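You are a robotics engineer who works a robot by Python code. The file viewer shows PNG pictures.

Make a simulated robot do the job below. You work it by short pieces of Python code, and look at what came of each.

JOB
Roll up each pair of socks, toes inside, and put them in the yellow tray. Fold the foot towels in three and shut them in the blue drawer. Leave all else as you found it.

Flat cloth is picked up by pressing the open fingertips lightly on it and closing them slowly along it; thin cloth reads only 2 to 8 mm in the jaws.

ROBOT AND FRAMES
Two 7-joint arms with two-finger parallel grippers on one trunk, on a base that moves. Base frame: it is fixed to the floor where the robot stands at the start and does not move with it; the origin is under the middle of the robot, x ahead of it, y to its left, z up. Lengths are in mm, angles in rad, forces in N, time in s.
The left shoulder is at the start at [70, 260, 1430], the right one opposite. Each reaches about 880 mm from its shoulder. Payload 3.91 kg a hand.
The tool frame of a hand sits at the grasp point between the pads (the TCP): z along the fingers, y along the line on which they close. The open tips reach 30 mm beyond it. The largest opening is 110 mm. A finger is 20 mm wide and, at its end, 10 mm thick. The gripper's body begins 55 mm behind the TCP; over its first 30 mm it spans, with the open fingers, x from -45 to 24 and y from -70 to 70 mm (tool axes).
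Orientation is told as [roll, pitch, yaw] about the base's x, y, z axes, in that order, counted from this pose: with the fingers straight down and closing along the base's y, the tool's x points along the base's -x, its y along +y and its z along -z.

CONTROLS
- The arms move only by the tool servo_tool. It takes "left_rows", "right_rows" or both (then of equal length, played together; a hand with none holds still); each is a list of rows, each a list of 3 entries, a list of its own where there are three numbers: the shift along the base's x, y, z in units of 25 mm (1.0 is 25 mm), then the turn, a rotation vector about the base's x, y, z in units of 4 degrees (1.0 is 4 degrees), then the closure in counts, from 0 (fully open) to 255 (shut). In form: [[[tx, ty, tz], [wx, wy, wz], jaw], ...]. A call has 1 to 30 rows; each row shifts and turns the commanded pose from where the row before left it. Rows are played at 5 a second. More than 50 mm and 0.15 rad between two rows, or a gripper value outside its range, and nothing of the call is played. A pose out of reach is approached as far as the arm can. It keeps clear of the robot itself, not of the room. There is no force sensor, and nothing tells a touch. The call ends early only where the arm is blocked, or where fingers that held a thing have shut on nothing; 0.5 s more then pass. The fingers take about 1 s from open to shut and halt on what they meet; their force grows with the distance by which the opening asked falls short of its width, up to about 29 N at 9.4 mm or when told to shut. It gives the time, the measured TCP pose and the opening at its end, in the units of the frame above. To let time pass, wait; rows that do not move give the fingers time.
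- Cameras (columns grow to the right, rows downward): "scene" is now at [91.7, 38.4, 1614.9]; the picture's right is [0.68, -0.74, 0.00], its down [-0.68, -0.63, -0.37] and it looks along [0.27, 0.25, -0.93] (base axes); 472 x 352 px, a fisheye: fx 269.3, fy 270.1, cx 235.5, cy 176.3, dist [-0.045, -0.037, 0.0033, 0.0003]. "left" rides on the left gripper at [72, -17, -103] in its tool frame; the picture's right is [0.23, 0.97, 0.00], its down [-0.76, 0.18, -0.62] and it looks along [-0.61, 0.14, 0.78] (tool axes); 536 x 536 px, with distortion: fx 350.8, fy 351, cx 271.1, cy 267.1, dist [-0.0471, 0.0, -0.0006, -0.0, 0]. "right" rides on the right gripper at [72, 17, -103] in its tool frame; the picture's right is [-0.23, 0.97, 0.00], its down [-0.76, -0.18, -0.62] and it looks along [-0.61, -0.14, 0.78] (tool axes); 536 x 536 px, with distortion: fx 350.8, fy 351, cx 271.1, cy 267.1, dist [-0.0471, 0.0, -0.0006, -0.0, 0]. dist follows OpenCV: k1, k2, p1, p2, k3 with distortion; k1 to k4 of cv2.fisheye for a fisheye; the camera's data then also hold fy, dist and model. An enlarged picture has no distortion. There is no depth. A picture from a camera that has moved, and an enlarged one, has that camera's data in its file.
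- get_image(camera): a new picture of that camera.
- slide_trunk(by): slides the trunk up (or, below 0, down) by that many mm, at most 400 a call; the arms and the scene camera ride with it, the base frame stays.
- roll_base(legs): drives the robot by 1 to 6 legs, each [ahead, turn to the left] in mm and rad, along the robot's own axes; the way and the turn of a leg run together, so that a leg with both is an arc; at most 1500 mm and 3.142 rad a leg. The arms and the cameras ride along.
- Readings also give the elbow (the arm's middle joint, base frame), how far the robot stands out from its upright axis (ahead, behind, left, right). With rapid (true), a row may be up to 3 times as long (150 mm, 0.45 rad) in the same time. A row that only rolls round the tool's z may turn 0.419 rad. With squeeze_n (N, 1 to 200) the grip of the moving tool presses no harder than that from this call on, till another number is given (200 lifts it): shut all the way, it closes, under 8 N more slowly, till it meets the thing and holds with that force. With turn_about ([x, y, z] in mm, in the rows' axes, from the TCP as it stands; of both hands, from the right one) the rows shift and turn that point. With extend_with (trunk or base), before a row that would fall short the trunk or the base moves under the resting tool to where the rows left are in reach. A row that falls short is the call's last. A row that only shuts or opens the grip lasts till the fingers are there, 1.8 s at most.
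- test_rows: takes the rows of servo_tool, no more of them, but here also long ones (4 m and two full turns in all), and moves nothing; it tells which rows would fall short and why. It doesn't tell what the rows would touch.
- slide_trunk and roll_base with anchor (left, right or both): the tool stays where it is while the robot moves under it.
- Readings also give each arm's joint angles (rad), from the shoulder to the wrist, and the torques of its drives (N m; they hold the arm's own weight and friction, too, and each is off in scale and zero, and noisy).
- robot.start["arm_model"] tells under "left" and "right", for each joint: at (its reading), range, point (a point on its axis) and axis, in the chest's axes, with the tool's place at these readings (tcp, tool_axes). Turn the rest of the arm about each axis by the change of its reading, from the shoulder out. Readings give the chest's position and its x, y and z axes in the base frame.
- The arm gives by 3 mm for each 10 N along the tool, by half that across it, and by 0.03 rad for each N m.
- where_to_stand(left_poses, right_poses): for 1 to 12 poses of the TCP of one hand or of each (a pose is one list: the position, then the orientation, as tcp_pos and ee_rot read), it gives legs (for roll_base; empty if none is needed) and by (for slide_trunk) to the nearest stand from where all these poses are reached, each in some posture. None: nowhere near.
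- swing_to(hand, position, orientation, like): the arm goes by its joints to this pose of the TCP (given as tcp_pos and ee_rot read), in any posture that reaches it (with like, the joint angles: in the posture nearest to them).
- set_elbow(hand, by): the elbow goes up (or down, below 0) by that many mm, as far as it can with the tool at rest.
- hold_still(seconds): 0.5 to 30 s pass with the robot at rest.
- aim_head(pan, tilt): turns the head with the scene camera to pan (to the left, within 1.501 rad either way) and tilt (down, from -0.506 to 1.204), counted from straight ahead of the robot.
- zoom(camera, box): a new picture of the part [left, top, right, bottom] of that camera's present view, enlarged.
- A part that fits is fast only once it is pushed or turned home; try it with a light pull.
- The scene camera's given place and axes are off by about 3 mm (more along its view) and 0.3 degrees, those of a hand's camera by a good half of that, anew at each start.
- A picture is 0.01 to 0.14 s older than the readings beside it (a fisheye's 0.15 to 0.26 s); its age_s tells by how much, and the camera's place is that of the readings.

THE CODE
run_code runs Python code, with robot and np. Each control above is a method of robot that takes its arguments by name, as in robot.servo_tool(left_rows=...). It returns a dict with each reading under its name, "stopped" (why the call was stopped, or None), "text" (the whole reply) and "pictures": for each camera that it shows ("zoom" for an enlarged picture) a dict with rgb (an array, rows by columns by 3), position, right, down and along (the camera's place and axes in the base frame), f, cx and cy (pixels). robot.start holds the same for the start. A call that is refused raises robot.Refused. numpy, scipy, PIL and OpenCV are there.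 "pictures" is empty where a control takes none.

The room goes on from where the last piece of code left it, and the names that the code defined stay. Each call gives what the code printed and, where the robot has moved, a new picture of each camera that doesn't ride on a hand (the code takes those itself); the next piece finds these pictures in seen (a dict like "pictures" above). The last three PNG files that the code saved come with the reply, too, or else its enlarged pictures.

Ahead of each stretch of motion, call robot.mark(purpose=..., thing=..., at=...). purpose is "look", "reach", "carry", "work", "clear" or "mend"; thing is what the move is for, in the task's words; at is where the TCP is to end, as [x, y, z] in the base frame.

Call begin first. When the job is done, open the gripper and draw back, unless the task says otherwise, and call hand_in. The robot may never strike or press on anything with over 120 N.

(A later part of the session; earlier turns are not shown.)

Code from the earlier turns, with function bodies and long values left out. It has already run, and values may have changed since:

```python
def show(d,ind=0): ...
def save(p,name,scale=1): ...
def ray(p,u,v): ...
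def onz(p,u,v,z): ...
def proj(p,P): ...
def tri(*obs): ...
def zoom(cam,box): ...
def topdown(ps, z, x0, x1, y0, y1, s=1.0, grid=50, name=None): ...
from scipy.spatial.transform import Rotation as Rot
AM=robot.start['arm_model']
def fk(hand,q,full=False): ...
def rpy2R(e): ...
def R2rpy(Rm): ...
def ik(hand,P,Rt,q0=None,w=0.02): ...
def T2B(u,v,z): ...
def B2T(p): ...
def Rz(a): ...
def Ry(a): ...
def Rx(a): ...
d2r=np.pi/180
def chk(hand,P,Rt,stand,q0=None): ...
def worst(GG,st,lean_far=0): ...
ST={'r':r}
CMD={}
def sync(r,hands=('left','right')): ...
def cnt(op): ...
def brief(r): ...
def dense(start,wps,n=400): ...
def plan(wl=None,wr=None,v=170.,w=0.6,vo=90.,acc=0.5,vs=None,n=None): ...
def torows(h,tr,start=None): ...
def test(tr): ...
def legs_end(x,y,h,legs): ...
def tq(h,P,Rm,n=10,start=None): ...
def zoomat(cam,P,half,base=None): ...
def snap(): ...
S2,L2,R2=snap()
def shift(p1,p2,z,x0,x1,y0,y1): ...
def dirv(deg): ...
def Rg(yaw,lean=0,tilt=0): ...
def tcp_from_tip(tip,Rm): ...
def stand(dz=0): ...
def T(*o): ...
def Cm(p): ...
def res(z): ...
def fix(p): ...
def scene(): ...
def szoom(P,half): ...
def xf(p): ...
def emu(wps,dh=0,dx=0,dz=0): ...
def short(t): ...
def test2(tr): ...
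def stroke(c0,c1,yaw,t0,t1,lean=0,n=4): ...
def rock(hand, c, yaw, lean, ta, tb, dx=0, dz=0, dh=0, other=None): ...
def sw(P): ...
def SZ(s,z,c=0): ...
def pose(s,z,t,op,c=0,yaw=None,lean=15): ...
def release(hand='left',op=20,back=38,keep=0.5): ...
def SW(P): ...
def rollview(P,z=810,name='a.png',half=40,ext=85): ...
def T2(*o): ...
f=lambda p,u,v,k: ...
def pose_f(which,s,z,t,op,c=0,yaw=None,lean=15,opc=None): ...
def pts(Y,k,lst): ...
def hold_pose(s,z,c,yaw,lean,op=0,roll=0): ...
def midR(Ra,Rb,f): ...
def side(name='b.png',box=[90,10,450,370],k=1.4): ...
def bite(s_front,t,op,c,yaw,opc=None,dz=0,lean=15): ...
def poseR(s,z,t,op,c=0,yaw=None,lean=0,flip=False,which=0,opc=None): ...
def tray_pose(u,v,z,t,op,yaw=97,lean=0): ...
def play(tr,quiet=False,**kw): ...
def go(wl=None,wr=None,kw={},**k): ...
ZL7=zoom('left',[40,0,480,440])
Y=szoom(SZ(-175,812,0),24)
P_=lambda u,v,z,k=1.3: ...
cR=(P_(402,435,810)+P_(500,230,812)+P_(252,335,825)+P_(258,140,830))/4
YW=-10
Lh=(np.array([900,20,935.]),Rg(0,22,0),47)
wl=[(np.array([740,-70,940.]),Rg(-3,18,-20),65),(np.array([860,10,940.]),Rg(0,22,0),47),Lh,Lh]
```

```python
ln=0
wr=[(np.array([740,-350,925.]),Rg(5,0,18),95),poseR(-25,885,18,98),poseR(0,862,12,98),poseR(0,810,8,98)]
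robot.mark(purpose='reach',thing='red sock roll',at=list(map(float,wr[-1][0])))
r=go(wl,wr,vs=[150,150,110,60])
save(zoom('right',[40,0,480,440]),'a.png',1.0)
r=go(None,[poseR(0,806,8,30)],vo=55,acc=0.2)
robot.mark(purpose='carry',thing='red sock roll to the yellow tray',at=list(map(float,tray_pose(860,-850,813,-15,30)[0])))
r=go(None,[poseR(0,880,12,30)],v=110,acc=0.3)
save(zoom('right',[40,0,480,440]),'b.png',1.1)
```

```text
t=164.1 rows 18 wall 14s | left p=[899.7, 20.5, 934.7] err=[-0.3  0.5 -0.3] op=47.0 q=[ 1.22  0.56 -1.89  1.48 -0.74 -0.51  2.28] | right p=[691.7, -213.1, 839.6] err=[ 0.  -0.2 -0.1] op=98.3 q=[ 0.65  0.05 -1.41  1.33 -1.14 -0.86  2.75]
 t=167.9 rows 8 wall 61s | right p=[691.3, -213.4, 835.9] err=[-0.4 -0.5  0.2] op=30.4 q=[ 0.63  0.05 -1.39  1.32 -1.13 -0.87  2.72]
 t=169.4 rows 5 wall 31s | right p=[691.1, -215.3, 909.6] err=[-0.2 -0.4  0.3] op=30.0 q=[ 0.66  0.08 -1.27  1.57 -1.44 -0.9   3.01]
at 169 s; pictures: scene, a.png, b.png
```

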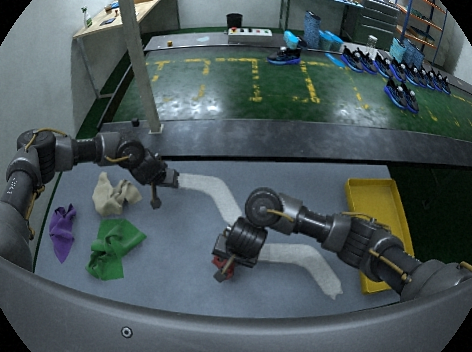

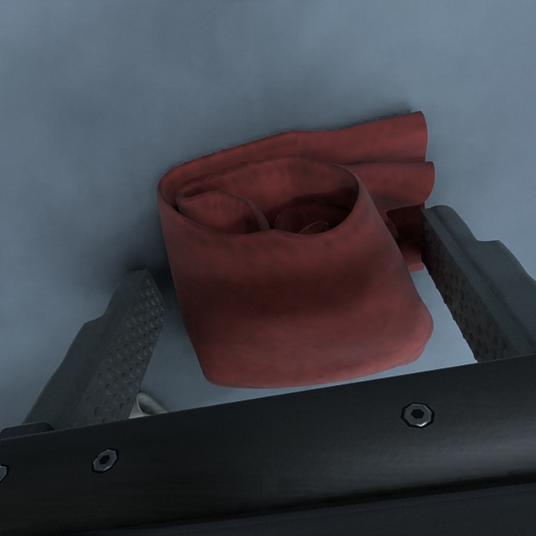

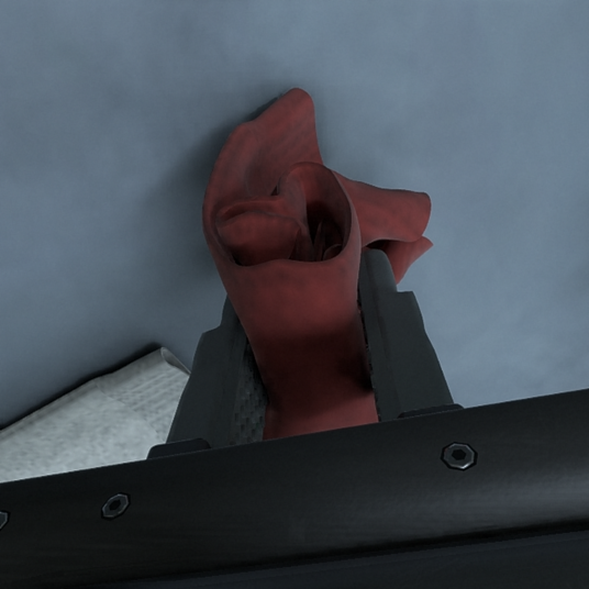

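```python
tp=lambda u,v,z,t,op:tray_pose(u,v,z,t,op,yaw=7,lean=15)
wr=[(np.array([760,-330,965.]),Rg(-5,10,15),28),(np.array([880,-560,985.]),Rg(3,20,5),28),tp(850,-790,945,-5,28),tp(850,-812,885,-15,28),tp(850,-845,845,-22,28)]
r=go(None,wr,vs=[160,170,150,90,70])
save(zoom('right',[40,0,480,440]),'a.png',1.1);save(szoom(T2B(850,-840,830),30),'b.png',1.2)
```

```text
TEST FAILED row 3 (row 3: joint 5, 7 at its end (1 is at the shoulder); short by 21.0 mm and 0.017 rad; another posture of the arm reaches the
Traceback (most recent call last):
  File "code74", line 3, in <module>
    r=go(None,wr,vs=[160,170,150,90,70])
  File "code68", line 13, in go
    if s!='OK': print('TEST FAILED',s);raise RuntimeError('test failed: '+s)
                                       ^^^^^^^^^^^^^^^^^^^^^^^^^^^^^^^^^^^^^
RuntimeError: test failed: row 3 (row 3: joint 5, 7 at its end (1 is at the shoulder); short by 21.0 mm and 0.017 rad; another posture of the arm reaches the
at 171 s; pictures: scene
```

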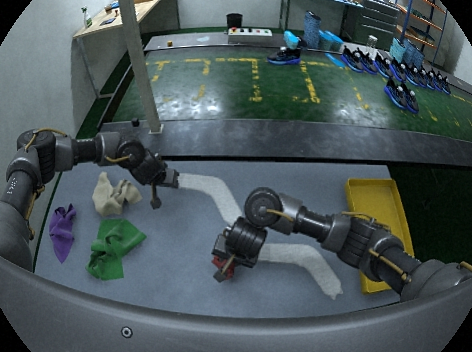

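```python
done=False
for yw,ln,t in[(-10,10,22),(-15,15,20),(-20,10,25),(-25,20,20),(-10,20,28),(-30,10,15)]:
    wr=[(np.array([760,-330,950.]),Rg(yw,ln,t),28),(np.array([880,-560,985.]),Rg(yw/2,22,10),28),tp(850,-790,945,-5,28),tp(850,-812,885,-15,28),tp(850,-845,845,-22,28)]
    tr=plan(None,wr,vs=[160,170,150,90,70]);s=test2(tr);print(yw,ln,t,s)
    if s=='OK':
        play(tr);done=True;break
if done: save(zoom('right',[40,0,480,440]),'a.png',1.1);save(szoom(T2B(850,-840,830),30),'b.png',1.2)
```

```text
-10 10 22 OK
 t=176.8 rows 27 wall 112s | right p=[933.7, -729.6, 871.4] err=[-0.8 -0.4 -0.5] op=28.3 q=[ 0.84  0.78 -1.4   1.1  -0.76 -0.68  1.55]
at 177 s; pictures: scene, a.png, b.png
```

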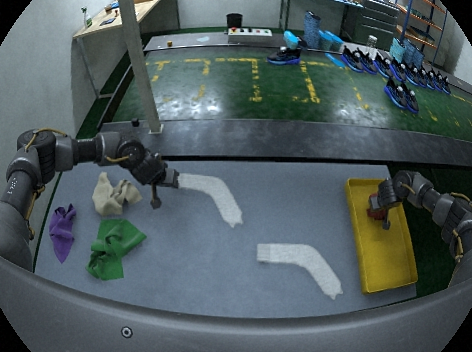

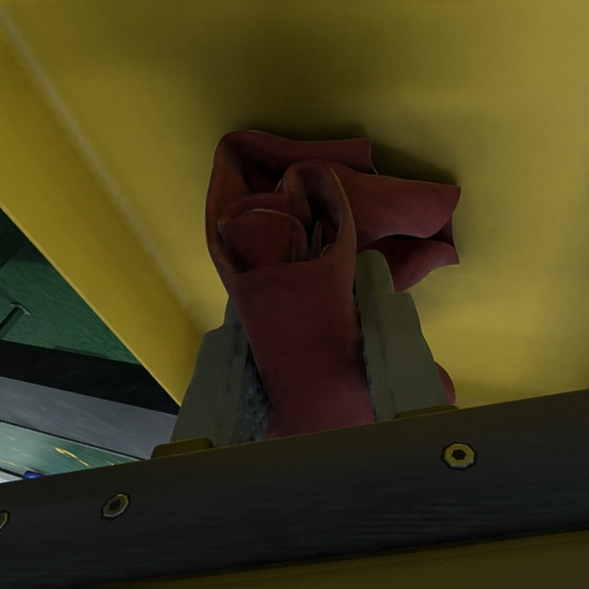

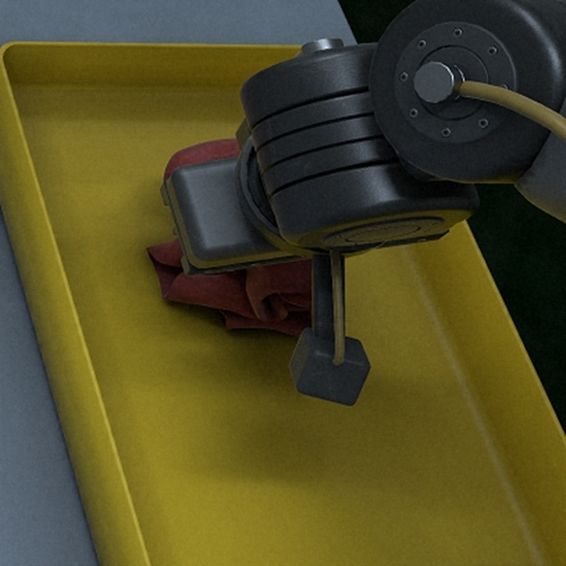

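```python
r=go(None,[tp(850,-868,826,-25,28),tp(850,-868,816,-25,28)],v=45,acc=0.3)
save(zoom('right',[40,0,480,440]),'c.png',1.0)
robot.mark(purpose='clear',thing='red sock roll in the tray',at=list(map(float,tp(840,-830,910,-8,90)[0])))
r=go(None,[tp(850,-858,820,-18,62),tp(850,-850,822,-13,92),tp(843,-842,900,-8,92)],vs=[35,35,90],vo=45,acc=0.3)
ZR7=zoom('right',[40,0,480,440]);save(ZR7,'a.png',1.2)
```

```text
t=178.5 rows 6 wall 31s | right p=[937.5, -750.9, 846.1] err=[ 0.4 -0.2  3.8] op=27.7 q=[ 0.82  0.72 -1.43  0.94 -0.64 -0.64  1.46]
 t=181.5 rows 13 wall 47s | right p=[927.2, -734.9, 929.1] err=[-0.9 -1.1  0.4] op=91.6 q=[ 0.88  0.93 -1.28  1.24 -0.91 -0.44  1.62]
at 182 s; pictures: scene, c.png, a.png
```

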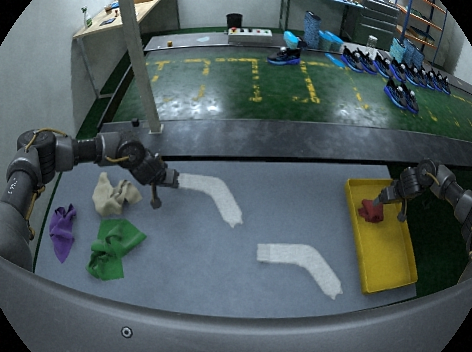

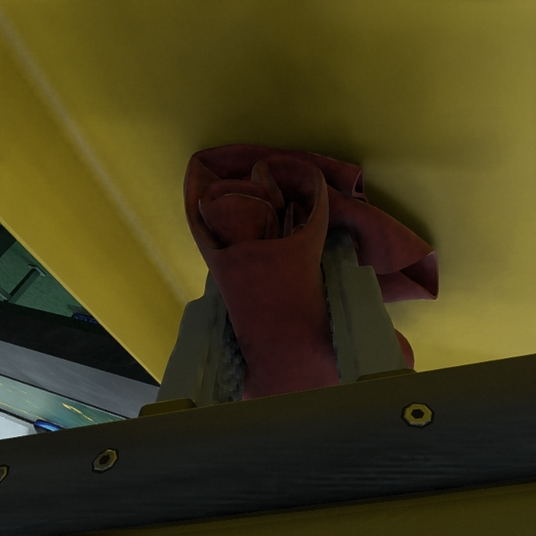

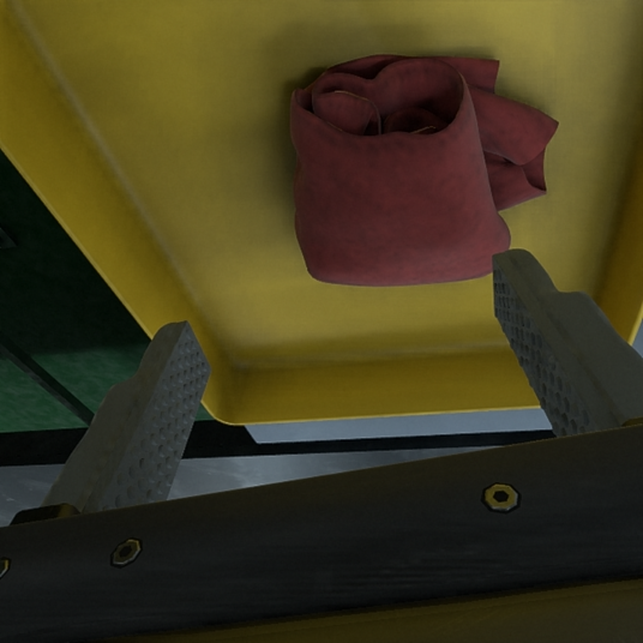

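```python
save(szoom(T2B(850,-840,820),18),'a.png',1.3)
Ya=szoom([960,-90,805],48);Yb=szoom([720,-440,805],56);S8=scene()
topdown([S8,Ya,Yb],805,590,1080,-620,90,1.8,50,'b.png')
L8=robot.get_image(camera='left')['pictures']['left']
print(onz(L2,473/1.3,181/1.3,807),onz(L2,486/1.3,93/1.3,807))
```

```text
[1029.67   51.78  807.  ] [967.29  51.09 807.  ]
at 182 s; pictures: a.png, b.png
```

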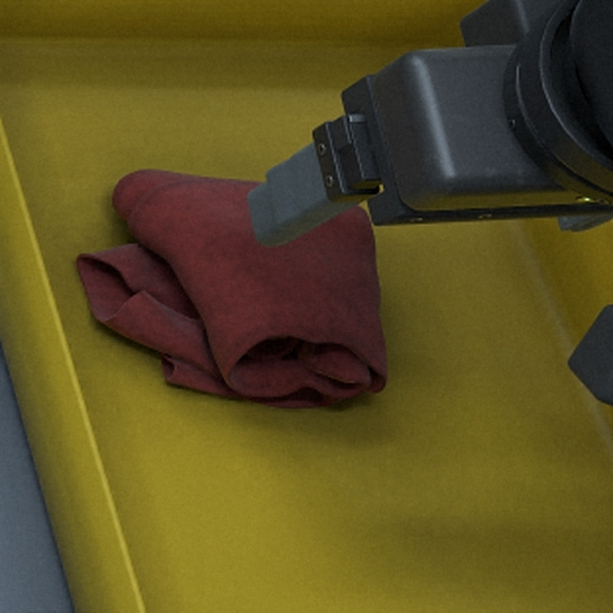

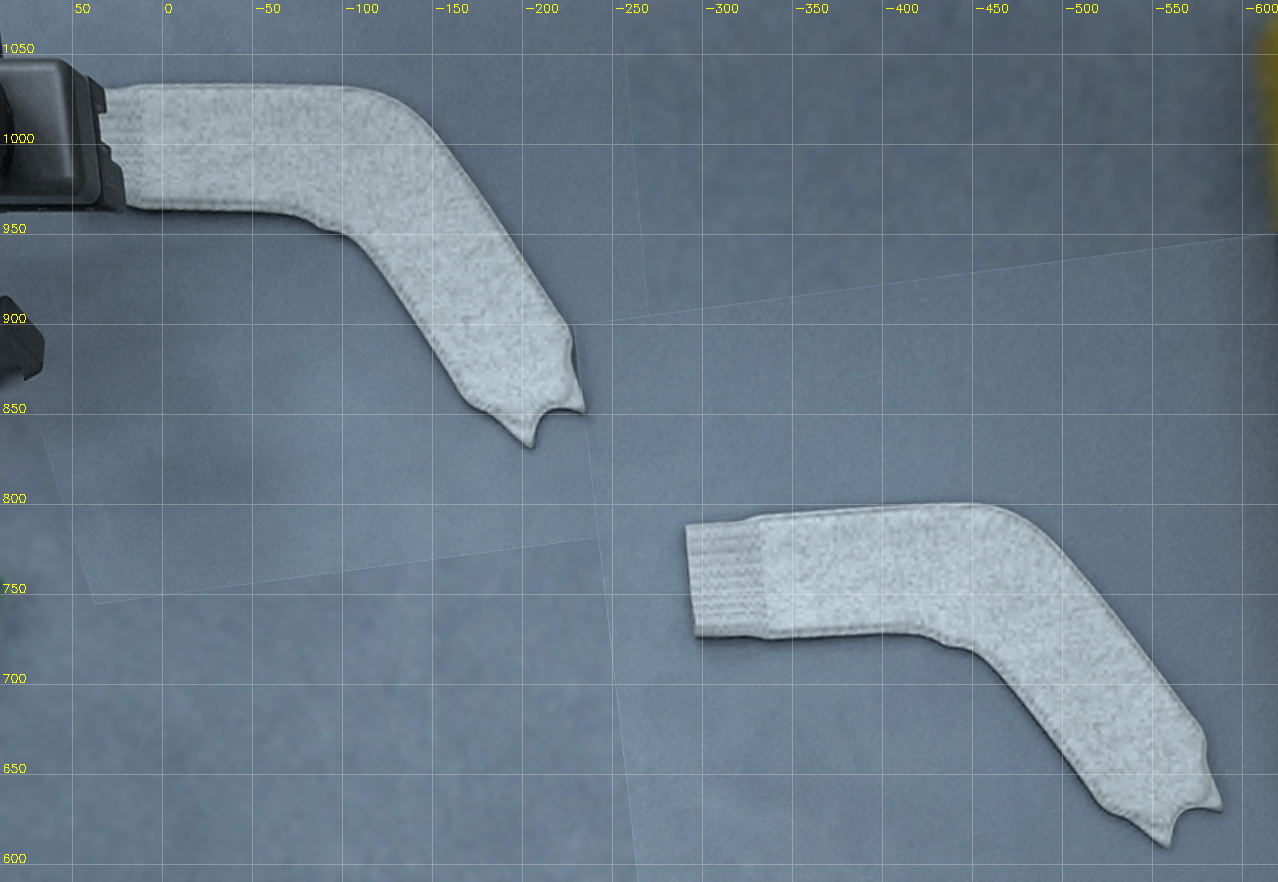

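```python
cuffF=np.array([998.5,51.4,0]);toeF=np.array([843,-220,0.]);cuffN=np.array([757,-293.5,0]);toeN=np.array([620,-575,0.])
legF=dirv(-90.5);footF=dirv(-145);RL=Rg(-0.5,15);RR=Rg(-55,15);Rr=Rz(3.8*d2r)
xf=lambda p:Rr@(np.array(p)-(cuffF+toeF)/2)+(cuffN+toeN)/2
tL=cuffF+legF*26;tR=toeF-footF*41
def P3(tip,z,Rm,op): return (tcp_from_tip(np.array([tip[0],tip[1],z],float),Rm),Rm,op)
for dz in(-70,-100,-130):
    hl=P3(tL,850-dz,RL,32);hr=P3(tR,850-dz,RR,32)
    a1=test2(plan([(CMD['left'][0]+[30,0,20],Rg(0,20),40),hl],[(np.array([900,-500,990.]),Rg(-25,20,5),60),hr]))
    a2=test2(plan([(CMD['left'][0]+[30,0,20],Rg(0,20),40),hl]+emu([P3(tL,803,RL,32),P3(tL+legF*14,803,RL,0)],dz=dz),[(np.array([900,-500,990.]),Rg(-25,20,5),60),hr]+emu([P3(tR,803,RR,32),P3(tR-footF*14,803,RR,0)],dz=dz)))
    print(dz,a1,'//',a2)
```

```text
-70 row 10, 11, 12, 13, 14, 15, 16, 17, 18 (row 10: joint 5, 7 at its end (1 is at the shoulder); short by 34.0 mm and 0.07 rad; anoth // row 10, 11, 12, 13, 14, 15, 16, 17, 18 (row 10: joint 5, 7 at its end (1 is at the shoulder); short by 28.0 mm and 0.052 rad; the 
-100 row 10, 11, 12, 13, 14, 15, 16, 17, 18 (row 10: joint 5, 7 at its end (1 is at the shoulder); short by 34.0 mm and 0.07 rad; the l // row 9, 10, 11, 12, 13, 14, 15, 16, 17 (row 9: joint 5, 7 at its end (1 is at the shoulder); short by 6.0 mm and 0.017 rad; the las
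-130 row 9, 10, 11, 12, 13, 14, 15, 16, 17, 18, 19 (row 9: joint 5, 7 at its end (1 is at the shoulder); short by 4.0 mm and 0.0 rad; a // row 9, 10, 11, 12, 13, 14, 15, 16, 17 (row 9: joint 5, 7 at its end (1 is at the shoulder); short by 8.0 mm and 0.017 rad; the las
at 182 s; pictures: scene
```

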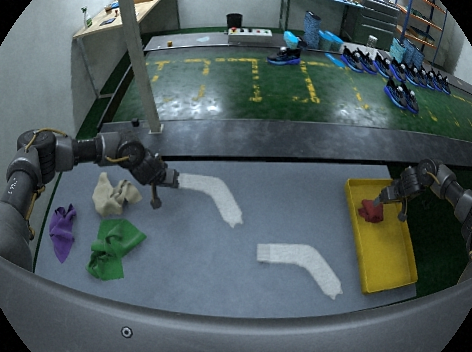

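```python
RG=np.array(AM['left']['range'])
def sols(hand,P,Rm,st,n=14,seed=0):
    rng=np.random.default_rng(seed);out=[]
    for i in range(n):
        q0=np.array([rng.uniform(0,1.1),rng.uniform(-.3,.8),rng.uniform(-1.8,.6),rng.uniform(.6,1.9),rng.uniform(-1.2,1.2),rng.uniform(-1.8,-.3),rng.uniform(-2.5,2.5)])
        q,ep,er=chk(hand,P,Rm,st,q0)
        if ep<2 and er<0.01: out.append((float(np.min(np.minimum(q-RG[:,0],RG[:,1]-q))),q))
    out.sort(key=lambda x:-x[0]);return out
for dz in(-60,-110,-160):
    for ln in(-10,0,15):
        Rm=Rg(-55,ln);s_=sols('right',P3(tR-footF*14,803,Rm,0)[0],Rm,stand(dz))
        print(dz,ln,len(s_),[(round(m,2),q) for m,q in s_[:1]])
    s_=sols('left',P3(tL,803,RL,0)[0],RL,stand(dz));print('  left',len(s_),[(round(m,2),q) for m,q in s_[:1]])
```

```text
-60 -10 14 [(0.13, array([ 0.77, -0.27, -0.34,  0.49, -0.74, -1.23,  2.18]))]
-60 0 9 [(0.12, array([ 0.7 , -0.28, -0.5 ,  0.64, -0.56, -1.35,  2.15]))]
-60 15 9 [(0.08, array([ 0.71, -0.32, -0.8 ,  0.62, -0.34, -1.4 ,  2.17]))]
  left 10 [(0.6, array([ 0.82,  0.2 , -0.6 ,  0.63, -0.78, -0.85,  1.  ]))]
-110 -10 14 [(0.16, array([ 0.84, -0.25, -0.36,  0.56, -1.14, -1.25,  2.58]))]
-110 0 14 [(0.11, array([ 0.69, -0.29, -0.37,  0.8 , -0.83, -1.53,  2.34]))]
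-110 15 9 [(0.11, array([ 0.67, -0.29, -0.71,  0.87, -0.44, -1.61,  2.2 ]))]
  left 10 [(0.52, array([ 0.67,  0.12, -0.13,  0.94, -0.67, -1.27,  0.64]))]
-160 -10 14 [(0.13, array([ 1.21, -0.16, -1.48,  0.7 , -1.34, -0.17, -2.88]))]
-160 0 14 [(0.08, array([ 0.58, -0.32, -0.51,  1.12,  0.17, -1.78,  1.47]))]
-160 15 10 [(0.12, array([ 0.64, -0.28, -0.8 ,  1.07,  0.13, -1.79,  1.71]))]
  left 10 [(0.49, array([ 0.7 ,  0.09, -0.01,  1.04, -0.9 , -1.43,  0.78]))]
at 182 s; pictures: none, as the robot has not moved
```

```python
def fkw(hand,q,st=None):
    x,y,h,zc=st or stand();P,Rm=fk(hand,q);return Rz(h)@P+[x,y,zc],Rz(h)@Rm
def qnow(hand): return np.array(ST['r'][hand+'_joint angles'])
def jpath(hand,goal,qg,n=5,lift=0):
    q0=qnow(hand);w_=[];e0=CMD[hand][0]-fkw(hand,q0)[0];e1=goal[0]-fkw(hand,qg)[0]
    for i in range(1,n):
        f_=i/n;P,Rm=fkw(hand,q0+(qg-q0)*f_);Rm=Rot.from_matrix(Rm).as_matrix()
        w_.append((P+e0*(1-f_)+e1*f_+[0,0,lift*np.sin(np.pi*f_)],Rm,CMD[hand][2]+(goal[2]-CMD[hand][2])*f_))
    return w_+[goal]
dz=-80;RR=Rg(-55,0);RL=Rg(-0.5,10)
hl=P3(tL,850-dz,RL,32);hr=P3(tR,850-dz,RR,32)
qr,ep,er=chk('right',hr[0],RR,stand(),[0.7,-0.26,-0.5,0.85,-0.6,-1.4,2.2]);print(qr,ep,er)
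ql,ep,er=chk('left',hl[0],RL,stand(),qnow('left'));print(ql,ep,er)
wr=jpath('right',hr,qr);wl=jpath('left',hl,ql)
print([np.round(x[0]) for x in wr])
print(test2(plan(wl,wr)))
dn=lambda t,Rm,d:emu([P3(t,803,Rm,32),P3(t+d*14,803,Rm,0)],dz=dz)
print(test2(plan(wl+dn(tL,RL,legF),wr+dn(tR,RR,-footF))))
```

```text
[ 0.58 -0.31 -0.3   1.03 -0.69 -1.7   2.15] 0.0003519201871589262 7.358725657333731e-07
[ 1.32  0.24 -1.94  0.77 -0.94  0.04  2.09] 0.001086108694562038 6.95498984882071e-06
[array([ 989., -608.,  926.]), array([1011., -487.,  931.]), array([ 996., -380.,  938.]), array([ 950., -284.,  946.]), array([ 877., -196.,  960.])]
OK
OK
at 182 s; pictures: scene
```

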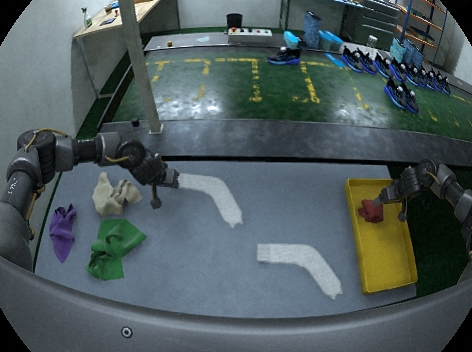

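```python
robot.mark(purpose='reach',thing='far grey sock',at=list(map(float,P3(tR,802,RR,32)[0])))
r=go(wl,wr,v=190)
r=robot.slide_trunk(by=dz);sync(r)
S8,L8,R8=snap()
a_=topdown([L8],806,930,1070,-60,80,3,25,'a.png');b_=topdown([R8],803,800,940,-270,-130,3,25,'b.png')
print(tL,tR,CMD['left'][0],CMD['right'][0])
```

```text
t=186.4 rows 19 wall 11s | left p=[993.3, 25.1, 958.7] err=[ 0.2 -0.3 -0.8] op=33.2 q=[ 1.3   0.25 -1.88  0.75 -0.97 -0.    2.05] | right p=[876.4, -196.9, 959.6] err=[-0.2 -0.4 -0.4] op=31.7 q=[ 0.75 -0.28 -0.35  0.77 -1.27 -1.53  2.76]
[998.27  25.4    0.  ] [ 876.59 -196.48    0.  ] [992.9  25.5 879.6] [ 876.2 -196.3  881.3]
at 188 s; pictures: scene, a.png, b.png
```

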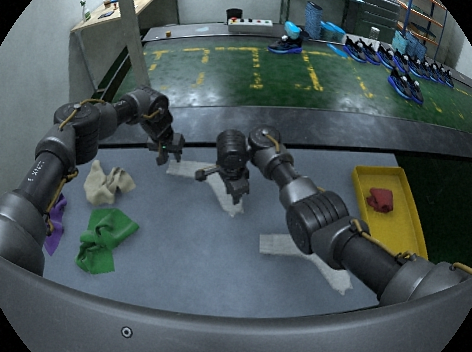

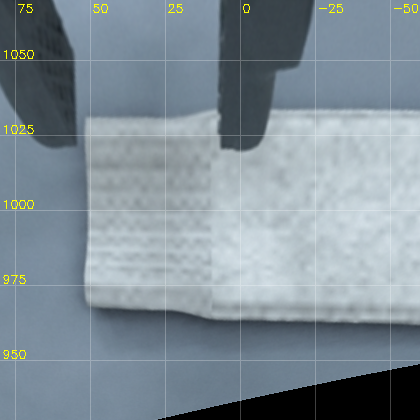

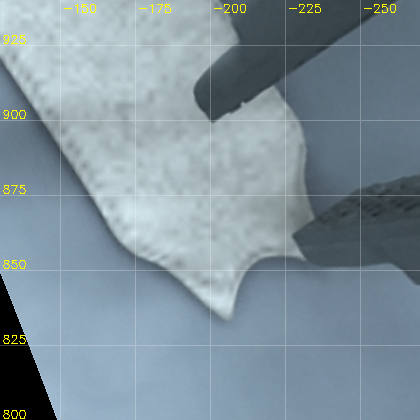

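```python
r=go([P3(tL,818,RL,32),P3(tL,802.4,RL,32)],[P3(tR,817,RR,32),P3(tR,800.8,RR,32)],vs=[90,35])
r=go([P3(tL+legF*14,802.4,RL,0)],[P3(tR-footF*14,800.8,RR,0)],vo=30,acc=0.2)
save(zoom('left',[110,70,410,370]),'a.png',0.9);save(zoom('right',[130,70,430,370]),'b.png',0.9)
```

```text
t=189.8 rows 7 wall 8s | left p=[993.5, 25.6, 833.4] err=[0.4 0.2 1.5] op=30.2 q=[ 1.2   0.12 -1.96  0.44 -0.89  0.14  1.97] | right p=[876.6, -196.9, 832.2] err=[ 0.  -0.4  1.4] op=31.5 q=[ 0.73 -0.24 -0.53  0.71 -0.97 -1.34  2.56]
 t=191.5 rows 7 wall 18s | left p=[993.2, 12.2, 833.4] err=[0.3 0.8 1.5] op=4.2 q=[ 1.2   0.11 -1.94  0.48 -0.89  0.09  1.99] | right p=[887.8, -189.2, 832.3] err=[-0.3 -0.7  1.5] op=4.0 q=[ 0.79 -0.26 -0.55  0.59 -0.89 -1.29  2.48]
at 192 s; pictures: scene, a.png, b.png
```

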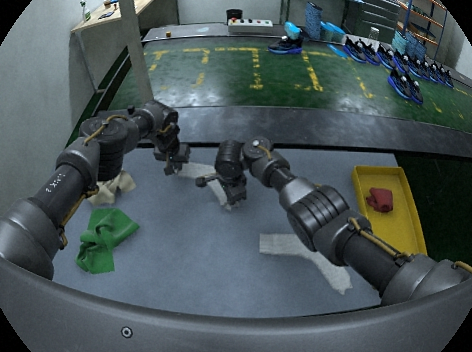

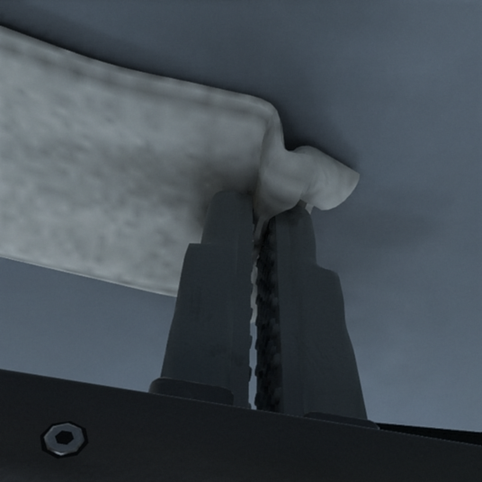

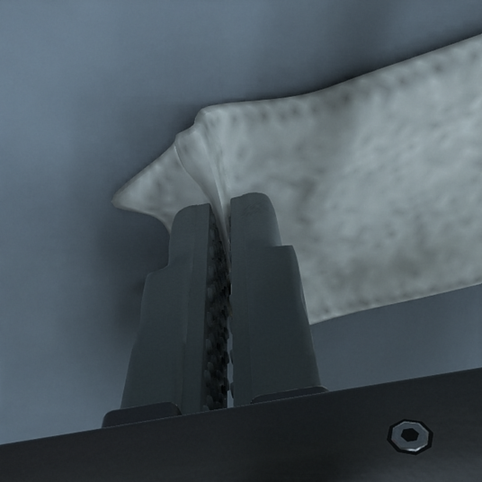

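```python
qL=xf(tL+legF*14);qR=xf(tR-footF*14);print(qL,qR)
robot.mark(purpose='carry',thing='far grey sock onto its mate',at=list(map(float,P3(qR,805,RR,0)[0])))
r=robot.slide_trunk(by=80);sync(r);print(r['left_opening'],r['right_opening'])
out_=dirv(-26)
best=None
for lnL,lnR,tR_ in[(10,0,0),(10,10,0),(15,15,0),(10,15,8),(0,20,0),(15,25,0)]:
    a=Rg(3.3,lnL);b=Rg(-51.2,lnR);b2=Rg(-51.2,lnR,tR_)
    wl=[P3(tL+legF*14+[-40,-30,0],910,Rg(0,10),0),P3(qL+out_*30,905,a,0),P3(qL+out_*18,852,a,0),P3(qL-out_*3,808,a,0)]
    wr=[P3(tR-footF*14+[-40,-30,0],910,Rg(-54,lnR/3,tR_),0),P3(qR+out_*30,905,b2,0),P3(qR+out_*18,852,b,0),P3(qR-out_*3,807,b,0)]
    s=test2(plan(wl,wr,vs=[120,150,80,60]));print(lnL,lnR,tR_,s)
    if s=='OK' and best is None: best=(wl,wr,a,b,lnL,lnR)
```

```text
[ 759.39 -333.63    0.  ] [ 662.78 -540.34    0.  ]
4.2 4.0
10 0 0 row 8, 10 (row 8: the arm would meet the other arm; short by 6.0 mm and 0.0 rad; another posture of the arm reaches the last pose;
10 10 0 row 9, 10 (row 9: the arm would meet the other arm; short by 31.0 mm and 0.0 rad; another posture of the arm reaches the last pose
15 15 0 row 8, 9 (row 8: the arm would meet the other arm; short by 4.0 mm and 0.0 rad; another posture of the arm reaches the last pose; 
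10 15 8 row 9, 10, 19 (row 9: the arm would meet the other arm; short by 8.0 mm and 0.0 rad; another posture of the arm reaches the last p
0 20 0 row 8, 16 (row 8: the arm would meet the other arm; short by 5.0 mm and 0.0 rad; the last pose is in reach with the trunk moved by
15 25 0 row 8, 9 (row 8: the arm would meet the other arm; short by 23.0 mm and 0.0 rad; another posture of the arm reaches the last pose;
at 193 s; pictures: scene
```

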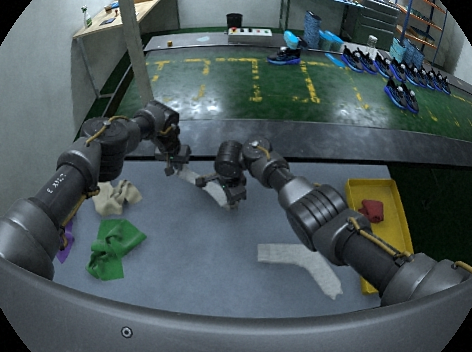

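```python
best=None
for v_,tl,tr_,yw in[(105,0,0,-51),(130,-10,8,-48),(110,-12,10,-45),(110,-18,12,-42)]:
    a=Rg(3.3,10);b=Rg(-51.2,5)
    wl=[P3(tL+legF*14+[-40,-30,0],905,Rg(0,10,tl),0),P3(qL+out_*30,900,Rg(3,10,tl/2),0),P3(qL+out_*18,852,a,0),P3(qL-out_*3,808,a,0)]
    wr=[P3(tR-footF*14+[-40,-30,0],905,Rg(yw,0,tr_),0),P3(qR+out_*30,900,Rg(-50,5,tr_/2),0),P3(qR+out_*18,852,b,0),P3(qR-out_*3,807,b,0)]
    tr1=plan(wl[:2],wr[:2],vs=[v_,v_]);s=test2(tr1);s2=test2(plan(wl,wr,vs=[v_*1.1,v_*1.1,100,100],acc=.2));print(v_,tl,tr_,s,'//',s2)
    if s=='OK' and s2=='OK' and best is None: best=(wl,wr,v_)
if best:
    wl,wr,v_=best
    r=go(wl,wr,vs=[v_*1.1,v_*1.1,80,60],acc=0.4)
    save(zoom('left',[40,20,480,460]),'a.png',1.0);save(zoom('right',[60,20,500,460]),'b.png',1.0)
```

```text
105 0 0 row 11 (row 11: the arm would meet the other arm; short by 10.0 mm and 0.0 rad; the last pose is in reach with the trunk moved by  // row 9, 14 (row 9: the arm would meet the other arm; short by 13.0 mm and 0.0 rad; another posture of the arm reaches the last pose
130 -10 8 row 12, 13, 17 (row 12: the arm would meet the other arm; short by 6.0 mm and 0.0 rad; the last pose is in reach with the trunk mo // row 9, 10, 17, 18 (row 9: the arm would meet the other arm; short by 6.0 mm and 0.0 rad; another posture of the arm reaches the la
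110 -12 10 row 15, 16, 19, 21 (row 15: the arm would meet the other arm; short by 7.0 mm and 0.0 rad; the last pose is in reach with the trun // row 11, 12, 18 (row 11: the arm would meet the other arm; short by 15.0 mm and 0.0 rad; another posture of the arm reaches the las
110 -18 12 row 17, 19, 21 (row 17: the arm would meet the other arm; short by 14.0 mm and 0.0 rad; the last pose is in reach with the trunk m // row 13, 14, 18, 20, 21 (row 13: the arm would meet the other arm; short by 21.0 mm and 0.0 rad; another posture of the arm reaches
at 194 s; pictures: scene
```

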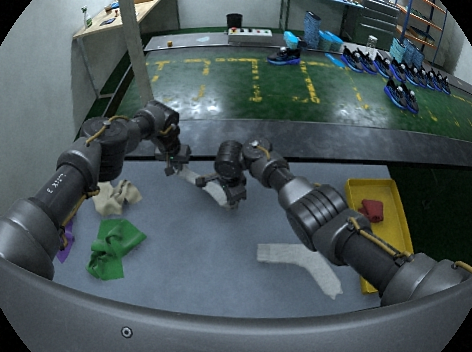

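```python
wl=[P3(tL+legF*14+[-40,-30,0],905,Rg(0,10,0),0),P3(qL+out_*30,900,Rg(3,10,0),0)]
wr=[P3(tR-footF*14+[-40,-30,0],905,Rg(-53,0,0),0),P3(qR+out_*30,900,Rg(-51,5,0),0)]
tr=plan(wl,wr,v=105);t=test(tr)
for i in(8,10,12): print(i+1,np.round(tr['left'][i][0]),np.round(tr['right'][i][0]))
print(ST['r']['left_elbow'],ST['r']['right_elbow'],qnow('left'),qnow('right'))
for h in('left','right'):
    print(h,short(robot.test_rows(**{h+'_rows':torows(h,tr[h])})) if h=='right' else '')
```

```text
23 rows; test: left hand would fall short: row 11 (row 11: the arm would meet the other arm; short by 10.0 mm and 0.0 rad; the last pose is in reach with the trunk moved by -350.0 mm; with extend_with the robot looks for a place from which the rows are in reach)
right hand would fall short: row 4, 5, 6, 7, 8, 9, 10, 11 (row 4: the arm would meet the robot's body; short by 7.0 mm and 0.0 rad; another posture of the arm reaches the last pose; with extend_with the robot looks for a place from which the rows are in reach)
9 [893. -91. 934.] [ 790. -291.  935.]
11 [ 871. -124.  934.] [ 768. -324.  935.]
13 [ 850. -159.  934.] [ 749. -360.  934.]
[739.0, 35.0, 1284.0] [698.0, -386.0, 1195.0] [ 1.2   0.11 -1.97  0.48 -0.88  0.12  2.  ] [ 0.79 -0.27 -0.55  0.58 -0.87 -1.28  2.46]
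left 
right row 4, 5, 6, 7, 8, 9, 10, 11, 12, 13, 14, 15, 16, 17, 18, 19, 20, 21, 22, 23 (row 4: the arm would meet the robot's body; short by
at 194 s; pictures: scene
```

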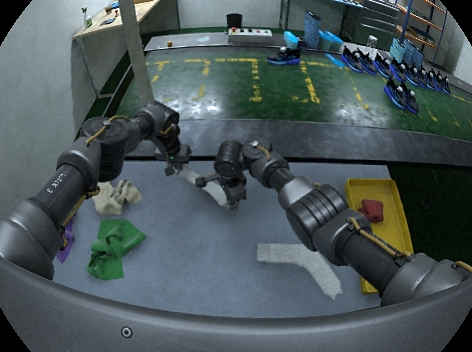

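```python
best=None
p0L=tL+legF*14;p0R=tR-footF*14
for m1,m2 in[((0,-90),(-80,-260)),((-10,-120),(-110,-300)),((0,-150),(-100,-330))]:
    a=Rg(3.3,10);b=Rg(-51.2,5);m1=np.array([*m1,0]);m2=np.array([*m2,0])
    wl=[P3(p0L+m1,892,Rg(0,10),0),P3(p0L+m2,900,Rg(2,10),0),P3(qL+out_*40,888,a,0),P3(qL+out_*18,850,a,0),P3(qL-out_*3,808,a,0)]
    wr=[P3(p0R+m1,892,Rg(-54,0),0),P3(p0R+m2,900,Rg(-52,3),0),P3(qR+out_*40,888,b,0),P3(qR+out_*18,850,b,0),P3(qR-out_*3,807,b,0)]
    tr=plan(wl,wr,vs=[130,150,130,80,60],acc=.4);s=test2(tr);print(m1,m2,s)
    if s=='OK': best=tr;break
if best:
    r=play(best)
    save(zoom('left',[40,20,480,460]),'a.png',1.0);save(zoom('right',[60,20,500,460]),'b.png',1.0)
```

```text
[  0 -90   0] [ -80 -260    0] row 8 (row 8: the arm would meet the robot's body; short by 28.0 mm and 0.0 rad; another posture of the arm reaches the last pose;
[ -10 -120    0] [-110 -300    0] row 8 (row 8: the arm would meet the robot's body; short by 22.0 mm and 0.0 rad; another posture of the arm reaches the last pose;
[   0 -150    0] [-100 -330    0] row 17 (row 17: the arm would meet the robot's body; short by 10.0 mm and 0.0 rad; another posture of the arm reaches the last pos
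at 194 s; pictures: scene
```

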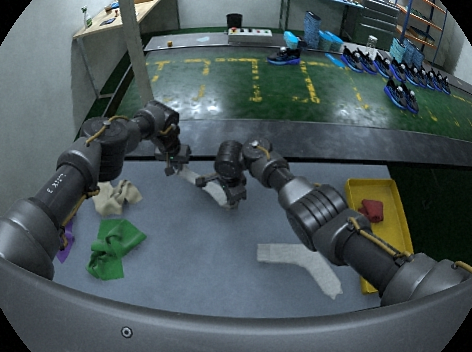

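```python
best=None
for lnm,tm in[(8,12),(15,15),(20,10),(10,20)]:
  for m1,m2 in[((0,-120),(-100,-310)),((0,-150),(-100,-330))]:
    a=Rg(3.3,10);b=Rg(-51.2,10);m1=np.array([*m1,0]);m2=np.array([*m2,0])
    wl=[P3(p0L+m1,892,Rg(0,10),0),P3(p0L+m2,900,Rg(2,10),0),P3(qL+out_*40,888,a,0),P3(qL+out_*18,850,a,0),P3(qL-out_*3,808,a,0)]
    wr=[P3(p0R+m1,892,Rg(-54,lnm/2,tm),0),P3(p0R+m2,900,Rg(-52,lnm,tm),0),P3(qR+out_*40,888,Rg(-51,lnm,tm/2),0),P3(qR+out_*18,850,b,0),P3(qR-out_*3,808,b,0)]
    tr=plan(wl,wr,vs=[130,150,130,80,60],acc=.4);s=test2(tr);print(lnm,tm,m1,s)
    if s=='OK': best=tr;break
  if best: break
if best:
    r=play(best)
    save(zoom('left',[40,20,480,460]),'a.png',1.0);save(zoom('right',[60,20,500,460]),'b.png',1.0)
```

```text
8 12 [   0 -120    0] row 13 (row 13: the arm would meet the robot's body; short by 16.0 mm and 0.0 rad; another posture of the arm reaches the last pos
8 12 [   0 -150    0] row 17 (row 17: the arm would meet the robot's body; short by 10.0 mm and 0.0 rad; another posture of the arm reaches the last pos
15 15 [   0 -120    0] OK
 t=199.1 rows 25 wall 84s | left p=[751.4, -332.0, 837.9] err=[-0.1  0.6  0.4] op=4.2 q=[ 0.8  -0.24 -1.63  0.93 -1.03 -0.8   2.5 ] | right p=[656.1, -535.8, 838.2] err=[-0.7 -0.8  0.7] op=4.0 q=[-0.23  0.32 -0.14  1.86 -1.02 -1.45  2.23]
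at 199 s; pictures: scene, a.png, b.png
```

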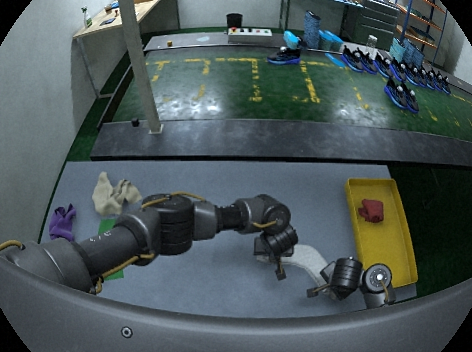

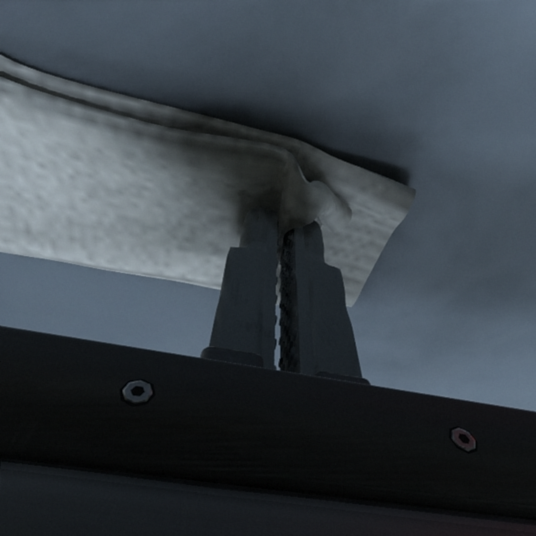

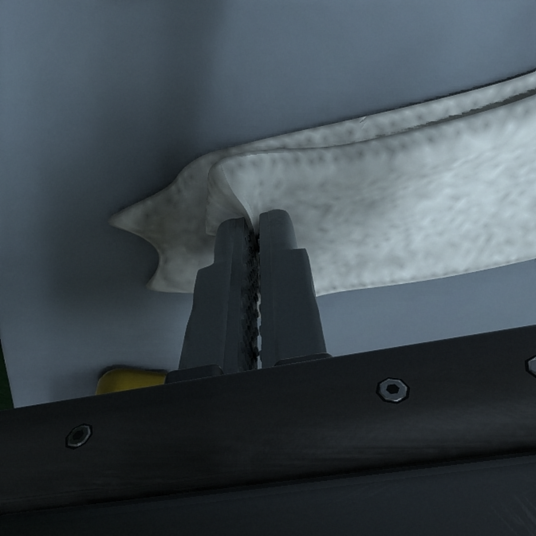

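```python
save(zoom('right',[140,120,340,320]),'a.png',1.2);save(zoom('left',[220,110,420,310]),'b.png',1.0);save(szoom([690,-470,810],36),'c.png',1.3)
```

```text
at 199 s; pictures: a.png, b.png, c.png
```

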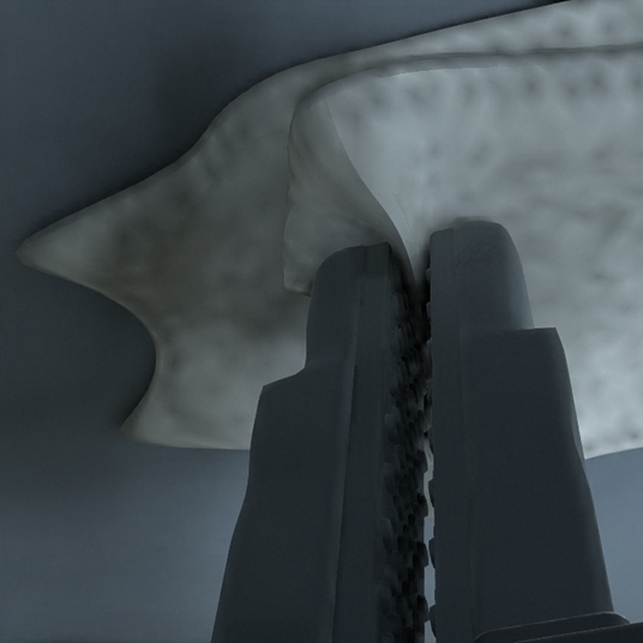

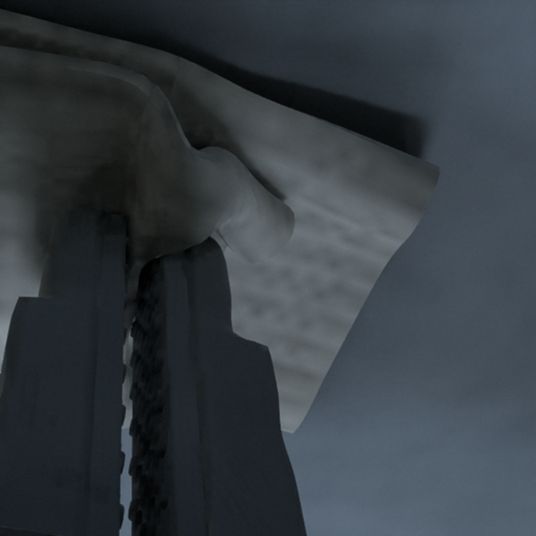

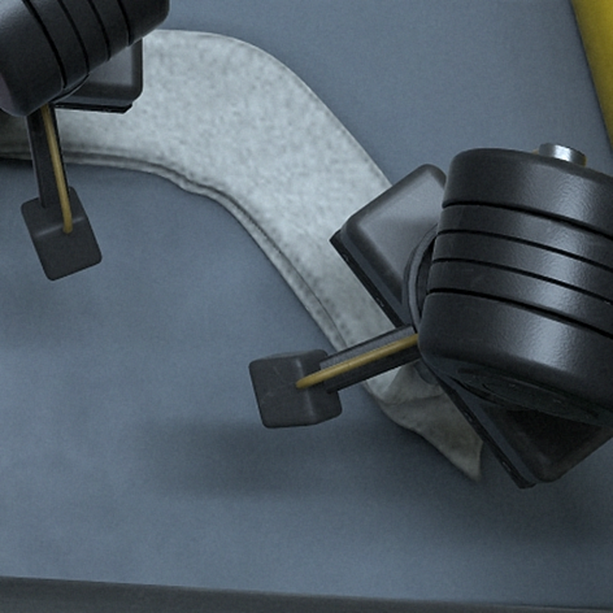

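```python
footN=dirv(-141.2);legN=dirv(-86.7);qR1=qR-out_*3;qL1=qL-out_*3
robot.mark(purpose='mend',thing='upper grey toe (tip folded under)',at=list(map(float,P3(qR1,806,b,0)[0])))
r=go(None,[P3(qR1-footN*2,822,Rg(-51.2,12,-6),0),P3(qR1+footN*5,832,Rg(-51.2,14,-14),0)],v=60,acc=.3)
save(zoom('right',[120,100,360,340]),'a.png',0.9)
r=go(None,[P3(qR1+footN*4,816,Rg(-51.2,14,-14),0),P3(qR1-footN*1,807,Rg(-51.2,10,-2),0)],v=45,acc=.3)
save(zoom('right',[120,100,360,340]),'b.png',0.9)
```

```text
t=200.4 rows 4 wall 25s | right p=[656.7, -532.2, 860.7] err=[-0.4 -0.1  0.5] op=3.8 q=[-0.19  0.08  0.02  1.84 -1.09 -1.86  2.01]
 t=201.9 rows 6 wall 27s | right p=[657.6, -534.8, 837.0] err=[-0.8 -1.1  0.5] op=3.8 q=[-0.22  0.26 -0.08  1.84 -1.08 -1.51  2.19]
at 202 s; pictures: scene, a.png, b.png
```

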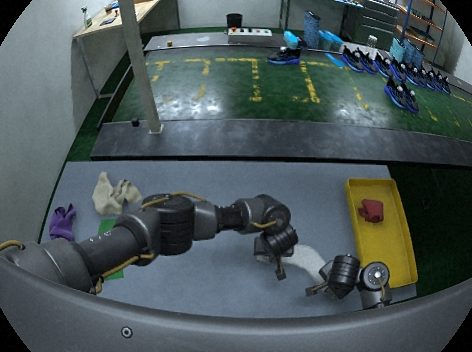

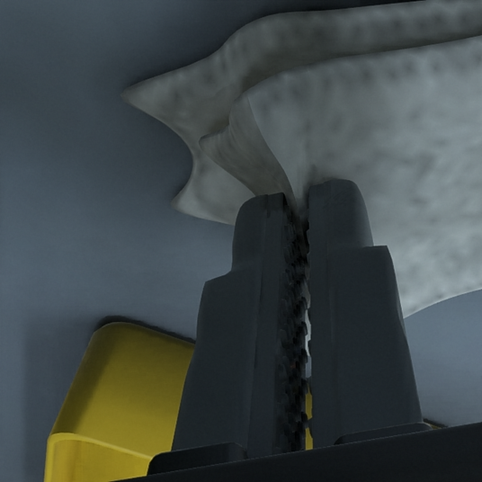

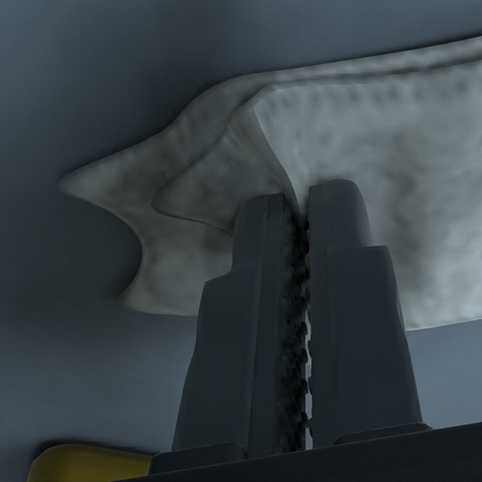

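```python
robot.mark(purpose='clear',thing='upper grey sock',at=list(map(float,P3(qR1+footN*14,850,b,32)[0])))
r=go([P3(qL1,804.3,a,0),P3(qL1-legN*13,804.3,a,30)],[P3(qR1,804.3,b,0),P3(qR1+footN*13,804.3,b,30)],vs=[20,30],vo=30,acc=.2)
r=go(None,[P3(qR1+footN*14,850,Rg(-45,14,3),32)],v=90,acc=.3)
save(zoom('right',[80,0,440,360]),'a.png',1.0);save(zoom('left',[130,60,430,360]),'b.png',1.0)
```

```text
t=203.8 rows 7 wall 34s | left p=[749.9, -320.5, 835.4] err=[-0.8 -0.9  1.6] op=30.2 q=[ 0.8  -0.2  -1.64  0.98 -1.03 -0.8   2.51] | right p=[646.6, -543.2, 835.0] err=[-0.1 -0.1  1.2] op=30.0 q=[-0.24  0.39 -0.19  1.87 -1.03 -1.4   2.31]
 t=205.2 rows 5 wall 21s | right p=[642.0, -544.3, 879.3] err=[-1.  -0.6  0.2] op=30.2 q=[-0.33  0.29 -0.02  2.06 -1.17 -1.47  2.18]
at 205 s; pictures: scene, a.png, b.png
```

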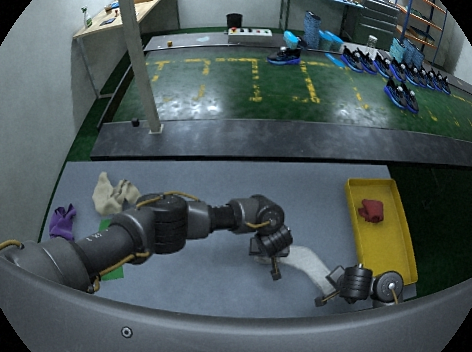

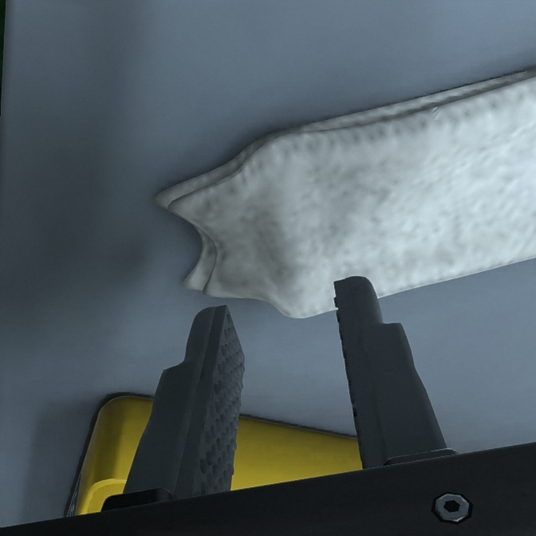

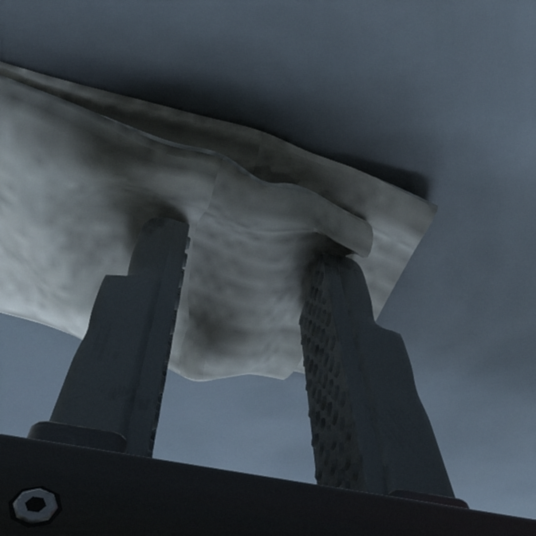

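```python
tgt=np.array([706,-25,0.])
wl=[P3((qL1-legN*13+tgt)/2,804.6,Rg(7,10),30),P3(tgt,804.6,Rg(10.5,10),30)]
robot.mark(purpose='carry',thing='grey pair (slide to the middle)',at=list(map(float,wl[-1][0])))
r=go(wl,v=110,acc=.6)
save(zoom('left',[0,0,536,536]),'a.png',1.0);Y=szoom([690,-200,808],60);topdown([Y],805,540,800,-400,60,2.2,50,'b.png');
```

```text
t=209.0 rows 17 wall 51s | left p=[700.6, -26.1, 835.4] err=[-0.3 -0.2  1.3] op=30.2 q=[ 0.76  0.59 -1.64  1.69 -0.91 -0.85  2.5 ]
at 209 s; pictures: scene, a.png, b.png
```

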